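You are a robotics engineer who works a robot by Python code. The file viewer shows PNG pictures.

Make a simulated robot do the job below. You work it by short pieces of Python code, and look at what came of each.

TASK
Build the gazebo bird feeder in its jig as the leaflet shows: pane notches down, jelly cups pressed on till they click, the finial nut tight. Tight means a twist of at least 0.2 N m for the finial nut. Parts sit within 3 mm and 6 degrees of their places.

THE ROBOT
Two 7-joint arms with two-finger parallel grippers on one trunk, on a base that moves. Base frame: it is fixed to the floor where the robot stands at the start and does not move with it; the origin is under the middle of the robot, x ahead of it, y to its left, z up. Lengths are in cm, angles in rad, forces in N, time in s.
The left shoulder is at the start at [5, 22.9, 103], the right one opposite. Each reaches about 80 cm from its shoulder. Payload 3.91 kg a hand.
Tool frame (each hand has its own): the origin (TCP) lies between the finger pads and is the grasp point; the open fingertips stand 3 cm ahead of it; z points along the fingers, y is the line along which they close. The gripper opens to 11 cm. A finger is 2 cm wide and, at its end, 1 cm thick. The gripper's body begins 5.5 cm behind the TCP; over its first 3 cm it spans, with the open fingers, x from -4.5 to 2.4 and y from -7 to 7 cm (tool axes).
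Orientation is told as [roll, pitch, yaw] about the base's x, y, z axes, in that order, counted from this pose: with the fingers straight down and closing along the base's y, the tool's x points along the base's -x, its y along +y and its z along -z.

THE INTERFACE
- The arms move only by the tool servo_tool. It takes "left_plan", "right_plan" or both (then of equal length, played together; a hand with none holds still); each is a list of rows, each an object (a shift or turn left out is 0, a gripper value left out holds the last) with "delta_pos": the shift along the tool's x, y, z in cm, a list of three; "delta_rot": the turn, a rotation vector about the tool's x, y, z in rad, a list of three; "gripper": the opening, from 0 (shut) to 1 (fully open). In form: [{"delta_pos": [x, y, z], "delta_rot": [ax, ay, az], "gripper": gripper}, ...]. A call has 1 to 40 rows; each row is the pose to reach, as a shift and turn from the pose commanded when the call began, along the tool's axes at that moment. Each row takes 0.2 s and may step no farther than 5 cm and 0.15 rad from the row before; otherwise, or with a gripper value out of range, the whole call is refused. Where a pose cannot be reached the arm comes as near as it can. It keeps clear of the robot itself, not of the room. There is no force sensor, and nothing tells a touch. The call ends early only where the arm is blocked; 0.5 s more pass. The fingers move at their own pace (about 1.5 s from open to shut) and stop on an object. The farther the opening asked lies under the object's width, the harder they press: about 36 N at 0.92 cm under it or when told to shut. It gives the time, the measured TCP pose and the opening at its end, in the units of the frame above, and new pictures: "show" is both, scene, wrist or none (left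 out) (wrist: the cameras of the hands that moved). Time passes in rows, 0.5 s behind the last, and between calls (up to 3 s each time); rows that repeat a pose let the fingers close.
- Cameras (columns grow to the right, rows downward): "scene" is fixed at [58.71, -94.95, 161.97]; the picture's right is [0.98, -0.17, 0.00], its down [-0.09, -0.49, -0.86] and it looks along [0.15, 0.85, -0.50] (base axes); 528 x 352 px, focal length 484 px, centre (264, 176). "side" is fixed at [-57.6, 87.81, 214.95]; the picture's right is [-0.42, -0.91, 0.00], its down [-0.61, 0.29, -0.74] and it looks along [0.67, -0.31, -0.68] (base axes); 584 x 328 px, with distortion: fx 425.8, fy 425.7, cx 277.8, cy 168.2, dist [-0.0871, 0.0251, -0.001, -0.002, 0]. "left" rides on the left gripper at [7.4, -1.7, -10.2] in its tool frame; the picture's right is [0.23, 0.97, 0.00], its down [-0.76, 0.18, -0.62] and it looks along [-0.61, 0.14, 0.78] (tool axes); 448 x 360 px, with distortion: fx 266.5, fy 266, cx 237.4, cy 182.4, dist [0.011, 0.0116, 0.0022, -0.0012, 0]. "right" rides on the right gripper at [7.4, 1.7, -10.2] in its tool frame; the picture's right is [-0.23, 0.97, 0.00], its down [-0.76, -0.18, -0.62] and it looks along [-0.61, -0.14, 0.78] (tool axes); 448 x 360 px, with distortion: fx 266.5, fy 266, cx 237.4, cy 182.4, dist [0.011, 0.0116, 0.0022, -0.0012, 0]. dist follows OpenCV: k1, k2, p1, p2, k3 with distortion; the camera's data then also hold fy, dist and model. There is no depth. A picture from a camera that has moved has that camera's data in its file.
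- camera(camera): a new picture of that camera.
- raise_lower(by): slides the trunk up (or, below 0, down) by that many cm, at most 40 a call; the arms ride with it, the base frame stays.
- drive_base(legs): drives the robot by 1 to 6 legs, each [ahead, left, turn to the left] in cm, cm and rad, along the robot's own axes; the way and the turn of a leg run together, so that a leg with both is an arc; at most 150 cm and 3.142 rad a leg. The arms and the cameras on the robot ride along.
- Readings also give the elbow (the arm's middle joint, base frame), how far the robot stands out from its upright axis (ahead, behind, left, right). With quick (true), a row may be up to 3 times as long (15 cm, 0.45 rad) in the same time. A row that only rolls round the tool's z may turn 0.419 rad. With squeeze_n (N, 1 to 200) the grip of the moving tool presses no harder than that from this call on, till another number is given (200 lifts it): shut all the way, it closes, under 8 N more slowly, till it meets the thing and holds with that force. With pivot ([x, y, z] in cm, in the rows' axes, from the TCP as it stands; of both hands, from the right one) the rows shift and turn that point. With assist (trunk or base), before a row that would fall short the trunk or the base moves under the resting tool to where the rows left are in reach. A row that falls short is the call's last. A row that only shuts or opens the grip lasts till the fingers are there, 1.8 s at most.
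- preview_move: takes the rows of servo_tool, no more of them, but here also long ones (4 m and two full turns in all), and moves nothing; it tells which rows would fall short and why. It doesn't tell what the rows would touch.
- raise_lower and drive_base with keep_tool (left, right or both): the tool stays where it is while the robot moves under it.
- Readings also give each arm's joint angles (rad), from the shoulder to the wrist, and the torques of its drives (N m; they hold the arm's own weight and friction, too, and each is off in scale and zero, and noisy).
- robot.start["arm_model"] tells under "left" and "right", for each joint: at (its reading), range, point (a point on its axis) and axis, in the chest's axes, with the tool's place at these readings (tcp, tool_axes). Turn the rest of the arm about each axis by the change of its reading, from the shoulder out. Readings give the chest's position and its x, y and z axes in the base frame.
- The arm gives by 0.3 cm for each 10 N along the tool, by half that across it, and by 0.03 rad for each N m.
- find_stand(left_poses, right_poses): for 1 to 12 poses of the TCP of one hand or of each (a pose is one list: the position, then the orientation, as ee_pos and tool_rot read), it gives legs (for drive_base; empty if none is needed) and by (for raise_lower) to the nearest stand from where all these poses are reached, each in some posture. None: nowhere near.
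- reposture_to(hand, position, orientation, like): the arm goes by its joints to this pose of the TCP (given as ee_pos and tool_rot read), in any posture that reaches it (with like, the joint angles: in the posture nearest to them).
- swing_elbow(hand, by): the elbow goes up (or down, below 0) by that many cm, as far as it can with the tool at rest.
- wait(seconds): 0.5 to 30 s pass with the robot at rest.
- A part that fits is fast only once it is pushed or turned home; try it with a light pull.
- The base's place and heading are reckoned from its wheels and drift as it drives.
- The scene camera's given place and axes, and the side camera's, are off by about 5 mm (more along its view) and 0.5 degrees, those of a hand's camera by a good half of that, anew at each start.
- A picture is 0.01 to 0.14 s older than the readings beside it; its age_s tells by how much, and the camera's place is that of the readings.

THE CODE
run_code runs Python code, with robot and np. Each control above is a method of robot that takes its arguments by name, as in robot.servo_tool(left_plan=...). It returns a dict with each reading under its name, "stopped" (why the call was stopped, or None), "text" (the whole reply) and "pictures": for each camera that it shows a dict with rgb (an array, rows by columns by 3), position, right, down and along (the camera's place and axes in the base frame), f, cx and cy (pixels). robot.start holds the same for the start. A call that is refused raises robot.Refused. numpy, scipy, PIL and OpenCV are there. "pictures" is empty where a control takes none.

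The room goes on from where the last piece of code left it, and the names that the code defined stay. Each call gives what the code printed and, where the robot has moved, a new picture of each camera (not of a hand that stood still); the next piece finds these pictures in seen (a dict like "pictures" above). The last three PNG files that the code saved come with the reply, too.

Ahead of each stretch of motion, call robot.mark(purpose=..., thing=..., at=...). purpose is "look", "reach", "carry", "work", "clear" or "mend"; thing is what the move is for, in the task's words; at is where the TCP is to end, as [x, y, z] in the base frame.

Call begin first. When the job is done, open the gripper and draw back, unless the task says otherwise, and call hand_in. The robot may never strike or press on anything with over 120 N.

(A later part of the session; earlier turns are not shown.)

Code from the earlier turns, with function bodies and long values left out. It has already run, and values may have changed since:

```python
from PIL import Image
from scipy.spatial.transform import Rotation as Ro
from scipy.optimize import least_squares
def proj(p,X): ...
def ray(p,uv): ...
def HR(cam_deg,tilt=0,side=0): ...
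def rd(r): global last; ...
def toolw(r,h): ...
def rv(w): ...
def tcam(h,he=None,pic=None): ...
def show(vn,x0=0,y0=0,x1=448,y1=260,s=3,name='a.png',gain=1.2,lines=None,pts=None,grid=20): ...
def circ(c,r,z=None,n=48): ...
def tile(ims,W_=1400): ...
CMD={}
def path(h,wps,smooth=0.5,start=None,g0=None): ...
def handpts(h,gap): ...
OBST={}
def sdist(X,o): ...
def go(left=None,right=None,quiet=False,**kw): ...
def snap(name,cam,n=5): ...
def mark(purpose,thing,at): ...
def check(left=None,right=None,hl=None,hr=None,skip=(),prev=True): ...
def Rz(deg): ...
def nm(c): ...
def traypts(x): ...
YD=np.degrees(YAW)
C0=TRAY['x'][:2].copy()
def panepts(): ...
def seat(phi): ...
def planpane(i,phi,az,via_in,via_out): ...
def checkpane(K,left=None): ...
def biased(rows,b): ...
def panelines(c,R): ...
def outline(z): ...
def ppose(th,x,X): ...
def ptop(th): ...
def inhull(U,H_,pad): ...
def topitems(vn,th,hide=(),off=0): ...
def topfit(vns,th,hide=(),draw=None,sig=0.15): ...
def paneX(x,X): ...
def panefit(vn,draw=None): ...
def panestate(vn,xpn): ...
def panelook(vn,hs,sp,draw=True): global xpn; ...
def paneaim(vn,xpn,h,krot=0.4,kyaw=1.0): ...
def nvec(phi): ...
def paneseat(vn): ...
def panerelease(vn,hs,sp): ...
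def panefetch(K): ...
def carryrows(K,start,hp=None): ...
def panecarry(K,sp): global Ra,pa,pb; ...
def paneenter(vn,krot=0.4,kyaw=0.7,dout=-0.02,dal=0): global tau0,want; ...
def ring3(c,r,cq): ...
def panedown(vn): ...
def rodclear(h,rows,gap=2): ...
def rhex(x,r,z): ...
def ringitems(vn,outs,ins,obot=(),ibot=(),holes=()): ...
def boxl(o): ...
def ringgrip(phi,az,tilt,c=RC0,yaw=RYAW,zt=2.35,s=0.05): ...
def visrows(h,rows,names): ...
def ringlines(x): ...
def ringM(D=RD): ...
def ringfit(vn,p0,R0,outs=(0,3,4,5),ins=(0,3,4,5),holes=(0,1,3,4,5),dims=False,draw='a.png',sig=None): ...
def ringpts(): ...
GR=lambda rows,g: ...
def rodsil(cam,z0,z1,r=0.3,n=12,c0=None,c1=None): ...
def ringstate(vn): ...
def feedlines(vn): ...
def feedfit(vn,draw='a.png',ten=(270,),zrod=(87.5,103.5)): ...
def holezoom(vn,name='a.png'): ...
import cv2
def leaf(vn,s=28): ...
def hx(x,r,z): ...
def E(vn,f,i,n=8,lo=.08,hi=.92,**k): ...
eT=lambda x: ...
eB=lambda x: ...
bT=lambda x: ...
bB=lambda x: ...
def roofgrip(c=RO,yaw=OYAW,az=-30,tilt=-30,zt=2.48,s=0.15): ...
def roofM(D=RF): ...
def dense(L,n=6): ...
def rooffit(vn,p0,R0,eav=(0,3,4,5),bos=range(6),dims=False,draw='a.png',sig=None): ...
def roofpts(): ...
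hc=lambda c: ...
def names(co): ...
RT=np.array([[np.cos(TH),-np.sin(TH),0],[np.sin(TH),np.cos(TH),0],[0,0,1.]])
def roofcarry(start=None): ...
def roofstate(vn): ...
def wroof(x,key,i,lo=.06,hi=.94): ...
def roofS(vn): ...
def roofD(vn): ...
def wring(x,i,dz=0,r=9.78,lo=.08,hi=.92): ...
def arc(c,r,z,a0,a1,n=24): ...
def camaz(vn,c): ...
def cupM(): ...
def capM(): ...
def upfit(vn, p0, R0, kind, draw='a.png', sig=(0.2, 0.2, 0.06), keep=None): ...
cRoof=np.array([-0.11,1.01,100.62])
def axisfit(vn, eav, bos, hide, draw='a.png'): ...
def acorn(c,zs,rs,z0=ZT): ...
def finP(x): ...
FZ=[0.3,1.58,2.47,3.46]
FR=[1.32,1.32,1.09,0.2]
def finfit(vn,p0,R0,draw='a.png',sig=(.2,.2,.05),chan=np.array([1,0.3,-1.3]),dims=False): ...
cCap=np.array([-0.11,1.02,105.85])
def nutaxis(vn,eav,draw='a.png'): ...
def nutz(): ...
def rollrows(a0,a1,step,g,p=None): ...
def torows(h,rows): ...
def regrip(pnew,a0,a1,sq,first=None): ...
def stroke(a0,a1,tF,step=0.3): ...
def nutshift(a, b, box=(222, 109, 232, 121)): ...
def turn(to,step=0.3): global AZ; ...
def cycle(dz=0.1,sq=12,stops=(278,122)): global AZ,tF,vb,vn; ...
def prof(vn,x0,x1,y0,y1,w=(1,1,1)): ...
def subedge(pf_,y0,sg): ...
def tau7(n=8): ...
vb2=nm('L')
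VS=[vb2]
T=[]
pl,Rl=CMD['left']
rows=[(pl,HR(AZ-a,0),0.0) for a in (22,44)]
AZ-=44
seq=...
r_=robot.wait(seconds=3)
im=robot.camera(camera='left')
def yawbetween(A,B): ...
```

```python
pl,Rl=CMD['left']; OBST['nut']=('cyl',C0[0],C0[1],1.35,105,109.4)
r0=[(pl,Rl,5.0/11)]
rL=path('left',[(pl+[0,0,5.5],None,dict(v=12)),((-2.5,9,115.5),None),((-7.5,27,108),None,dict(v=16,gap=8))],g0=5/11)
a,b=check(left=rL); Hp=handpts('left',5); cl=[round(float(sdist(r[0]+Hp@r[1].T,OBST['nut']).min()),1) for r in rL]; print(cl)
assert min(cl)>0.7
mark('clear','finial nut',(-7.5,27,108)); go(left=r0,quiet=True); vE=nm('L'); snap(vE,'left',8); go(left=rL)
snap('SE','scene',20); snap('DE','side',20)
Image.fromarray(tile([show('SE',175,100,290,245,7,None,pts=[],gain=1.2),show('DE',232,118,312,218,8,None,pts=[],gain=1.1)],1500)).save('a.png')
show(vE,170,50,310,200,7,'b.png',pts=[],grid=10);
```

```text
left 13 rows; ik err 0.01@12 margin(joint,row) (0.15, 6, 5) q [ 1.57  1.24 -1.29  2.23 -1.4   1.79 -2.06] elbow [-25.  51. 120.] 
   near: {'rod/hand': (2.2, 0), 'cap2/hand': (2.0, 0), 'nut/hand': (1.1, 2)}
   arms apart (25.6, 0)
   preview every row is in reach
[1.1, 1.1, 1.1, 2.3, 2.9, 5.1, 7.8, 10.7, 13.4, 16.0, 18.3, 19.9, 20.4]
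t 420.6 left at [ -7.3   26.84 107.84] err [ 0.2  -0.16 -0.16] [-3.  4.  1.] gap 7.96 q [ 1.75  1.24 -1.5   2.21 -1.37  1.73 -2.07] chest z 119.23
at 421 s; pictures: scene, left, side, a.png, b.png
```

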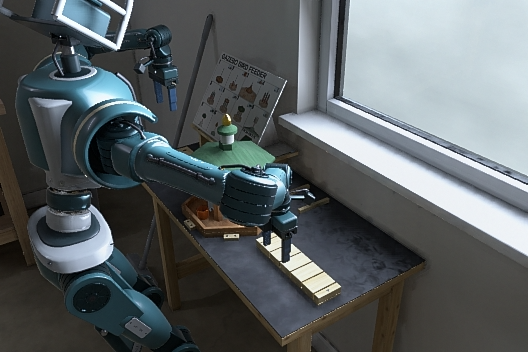

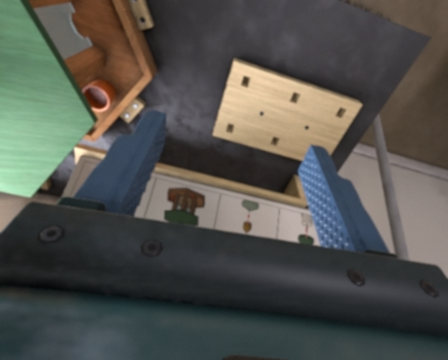

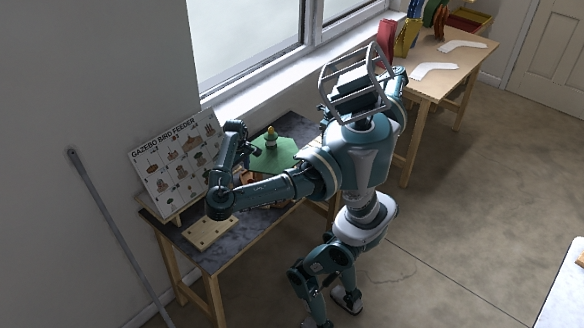

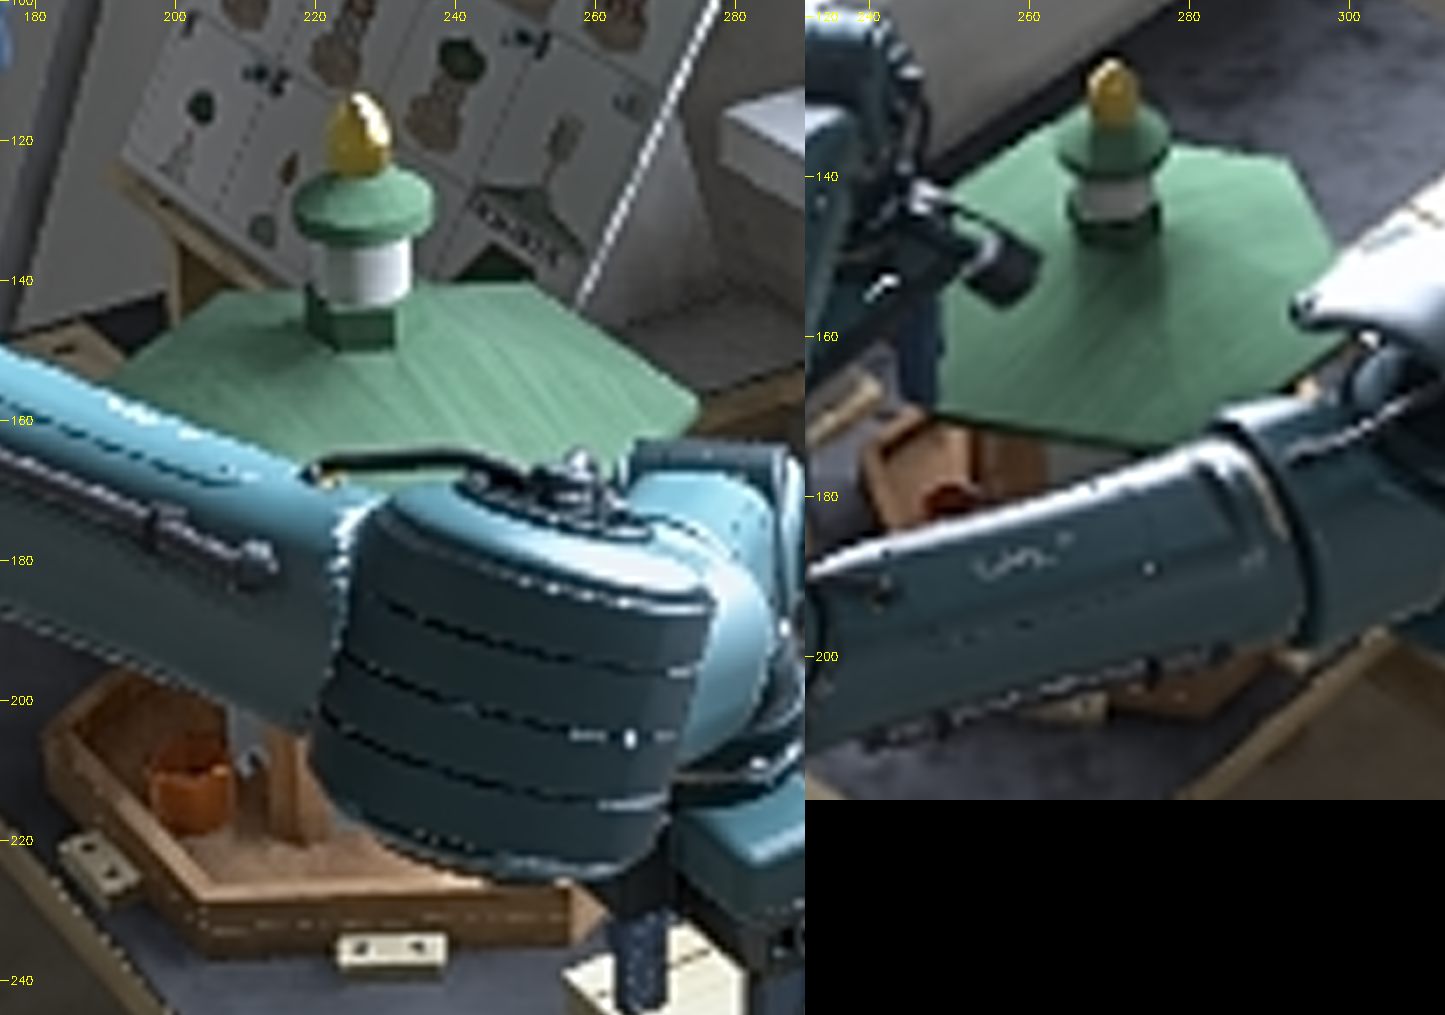

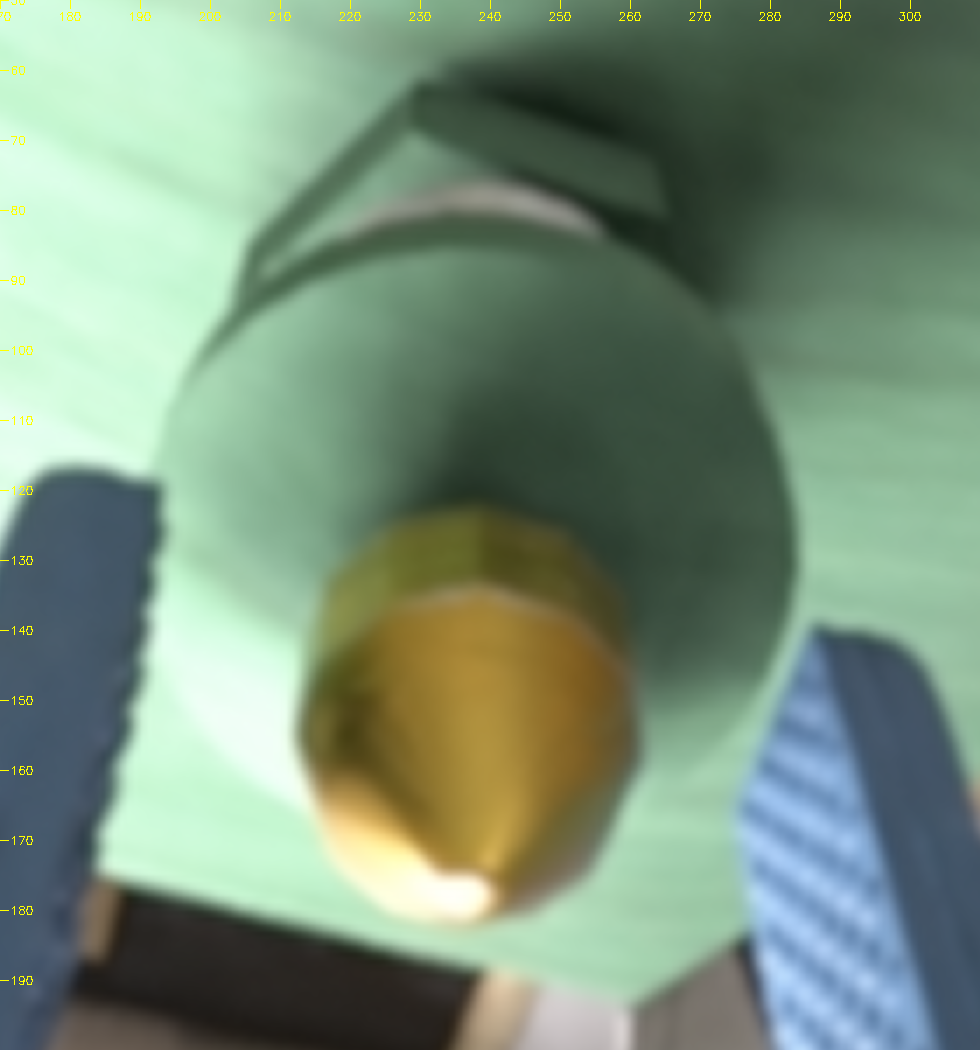

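```python
Ls=[cRoof+dense(L)@Rz(YD).T for k,L in roofM().items() if k in('eT','bT')]+[cCap+capM()[k] for k in('rim','bot')]+[circ(cRoof[:2],2.01,100.62)]+[circ(cRoof[:2],r,105.85+z) for z,r in zip([0]+FZ[1:],FR)]
vE2=nm('L'); snap(vE2,'left',8)
Image.fromarray(tile([show('SE',190,105,280,170,8,None,pts=[],lines=Ls),show('SE',214,108,240,135,19,None,pts=[],grid=5),show(vE2,0,0,180,150,4,None,pts=[],gain=1.4),show('DE',245,120,305,178,9,None,pts=[],lines=Ls)],1350)).save('a.png')
print('bottom edge %.2f'%subedge(prof('SE',224,229,121,130,(-1,1,0.5)),121,1), last['left_finger_gap'],last['right_finger_gap'])
xa=axisfit(vE,(0,1,4,5),(),[np.array([[0,1,106.],[1,1,106],[0,2,106]])],draw=None)
```

```text
bottom edge 125.54 7.96 7.02
fit [0.116, 0.059, -0.022, -0.007, -0.008] +- [0.02, 0.01, 0.044, 0.002, 0.025] n/mad [(47, 0.07), (79, 0.07), (97, 0.08), (47, 0.19)]
at 421 s; pictures: a.png
```

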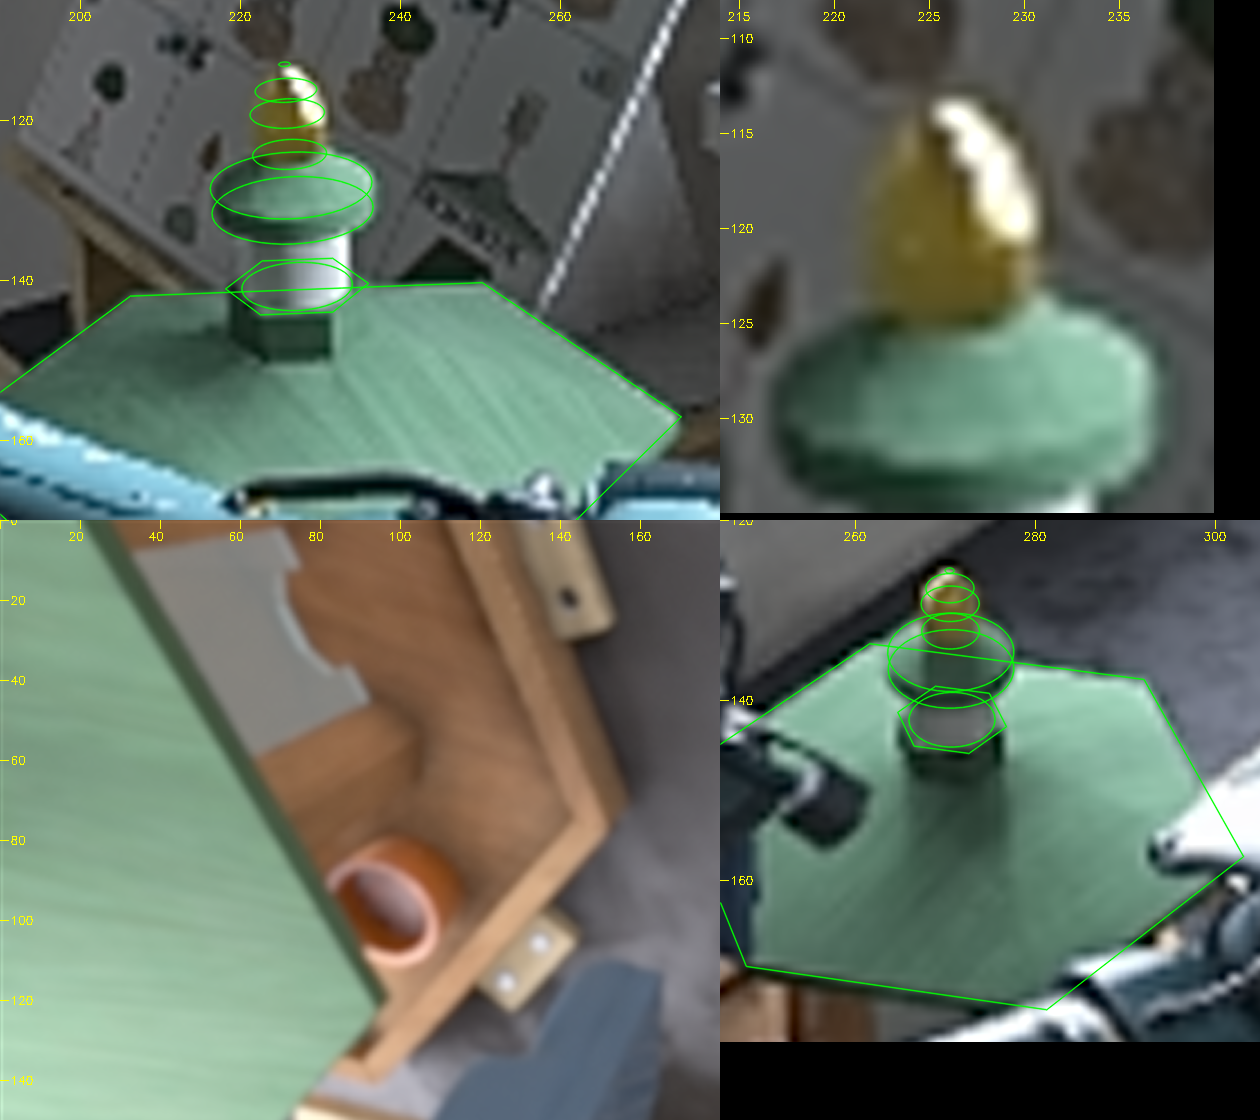

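Request:
hand_in()

```text
Handed in.
```

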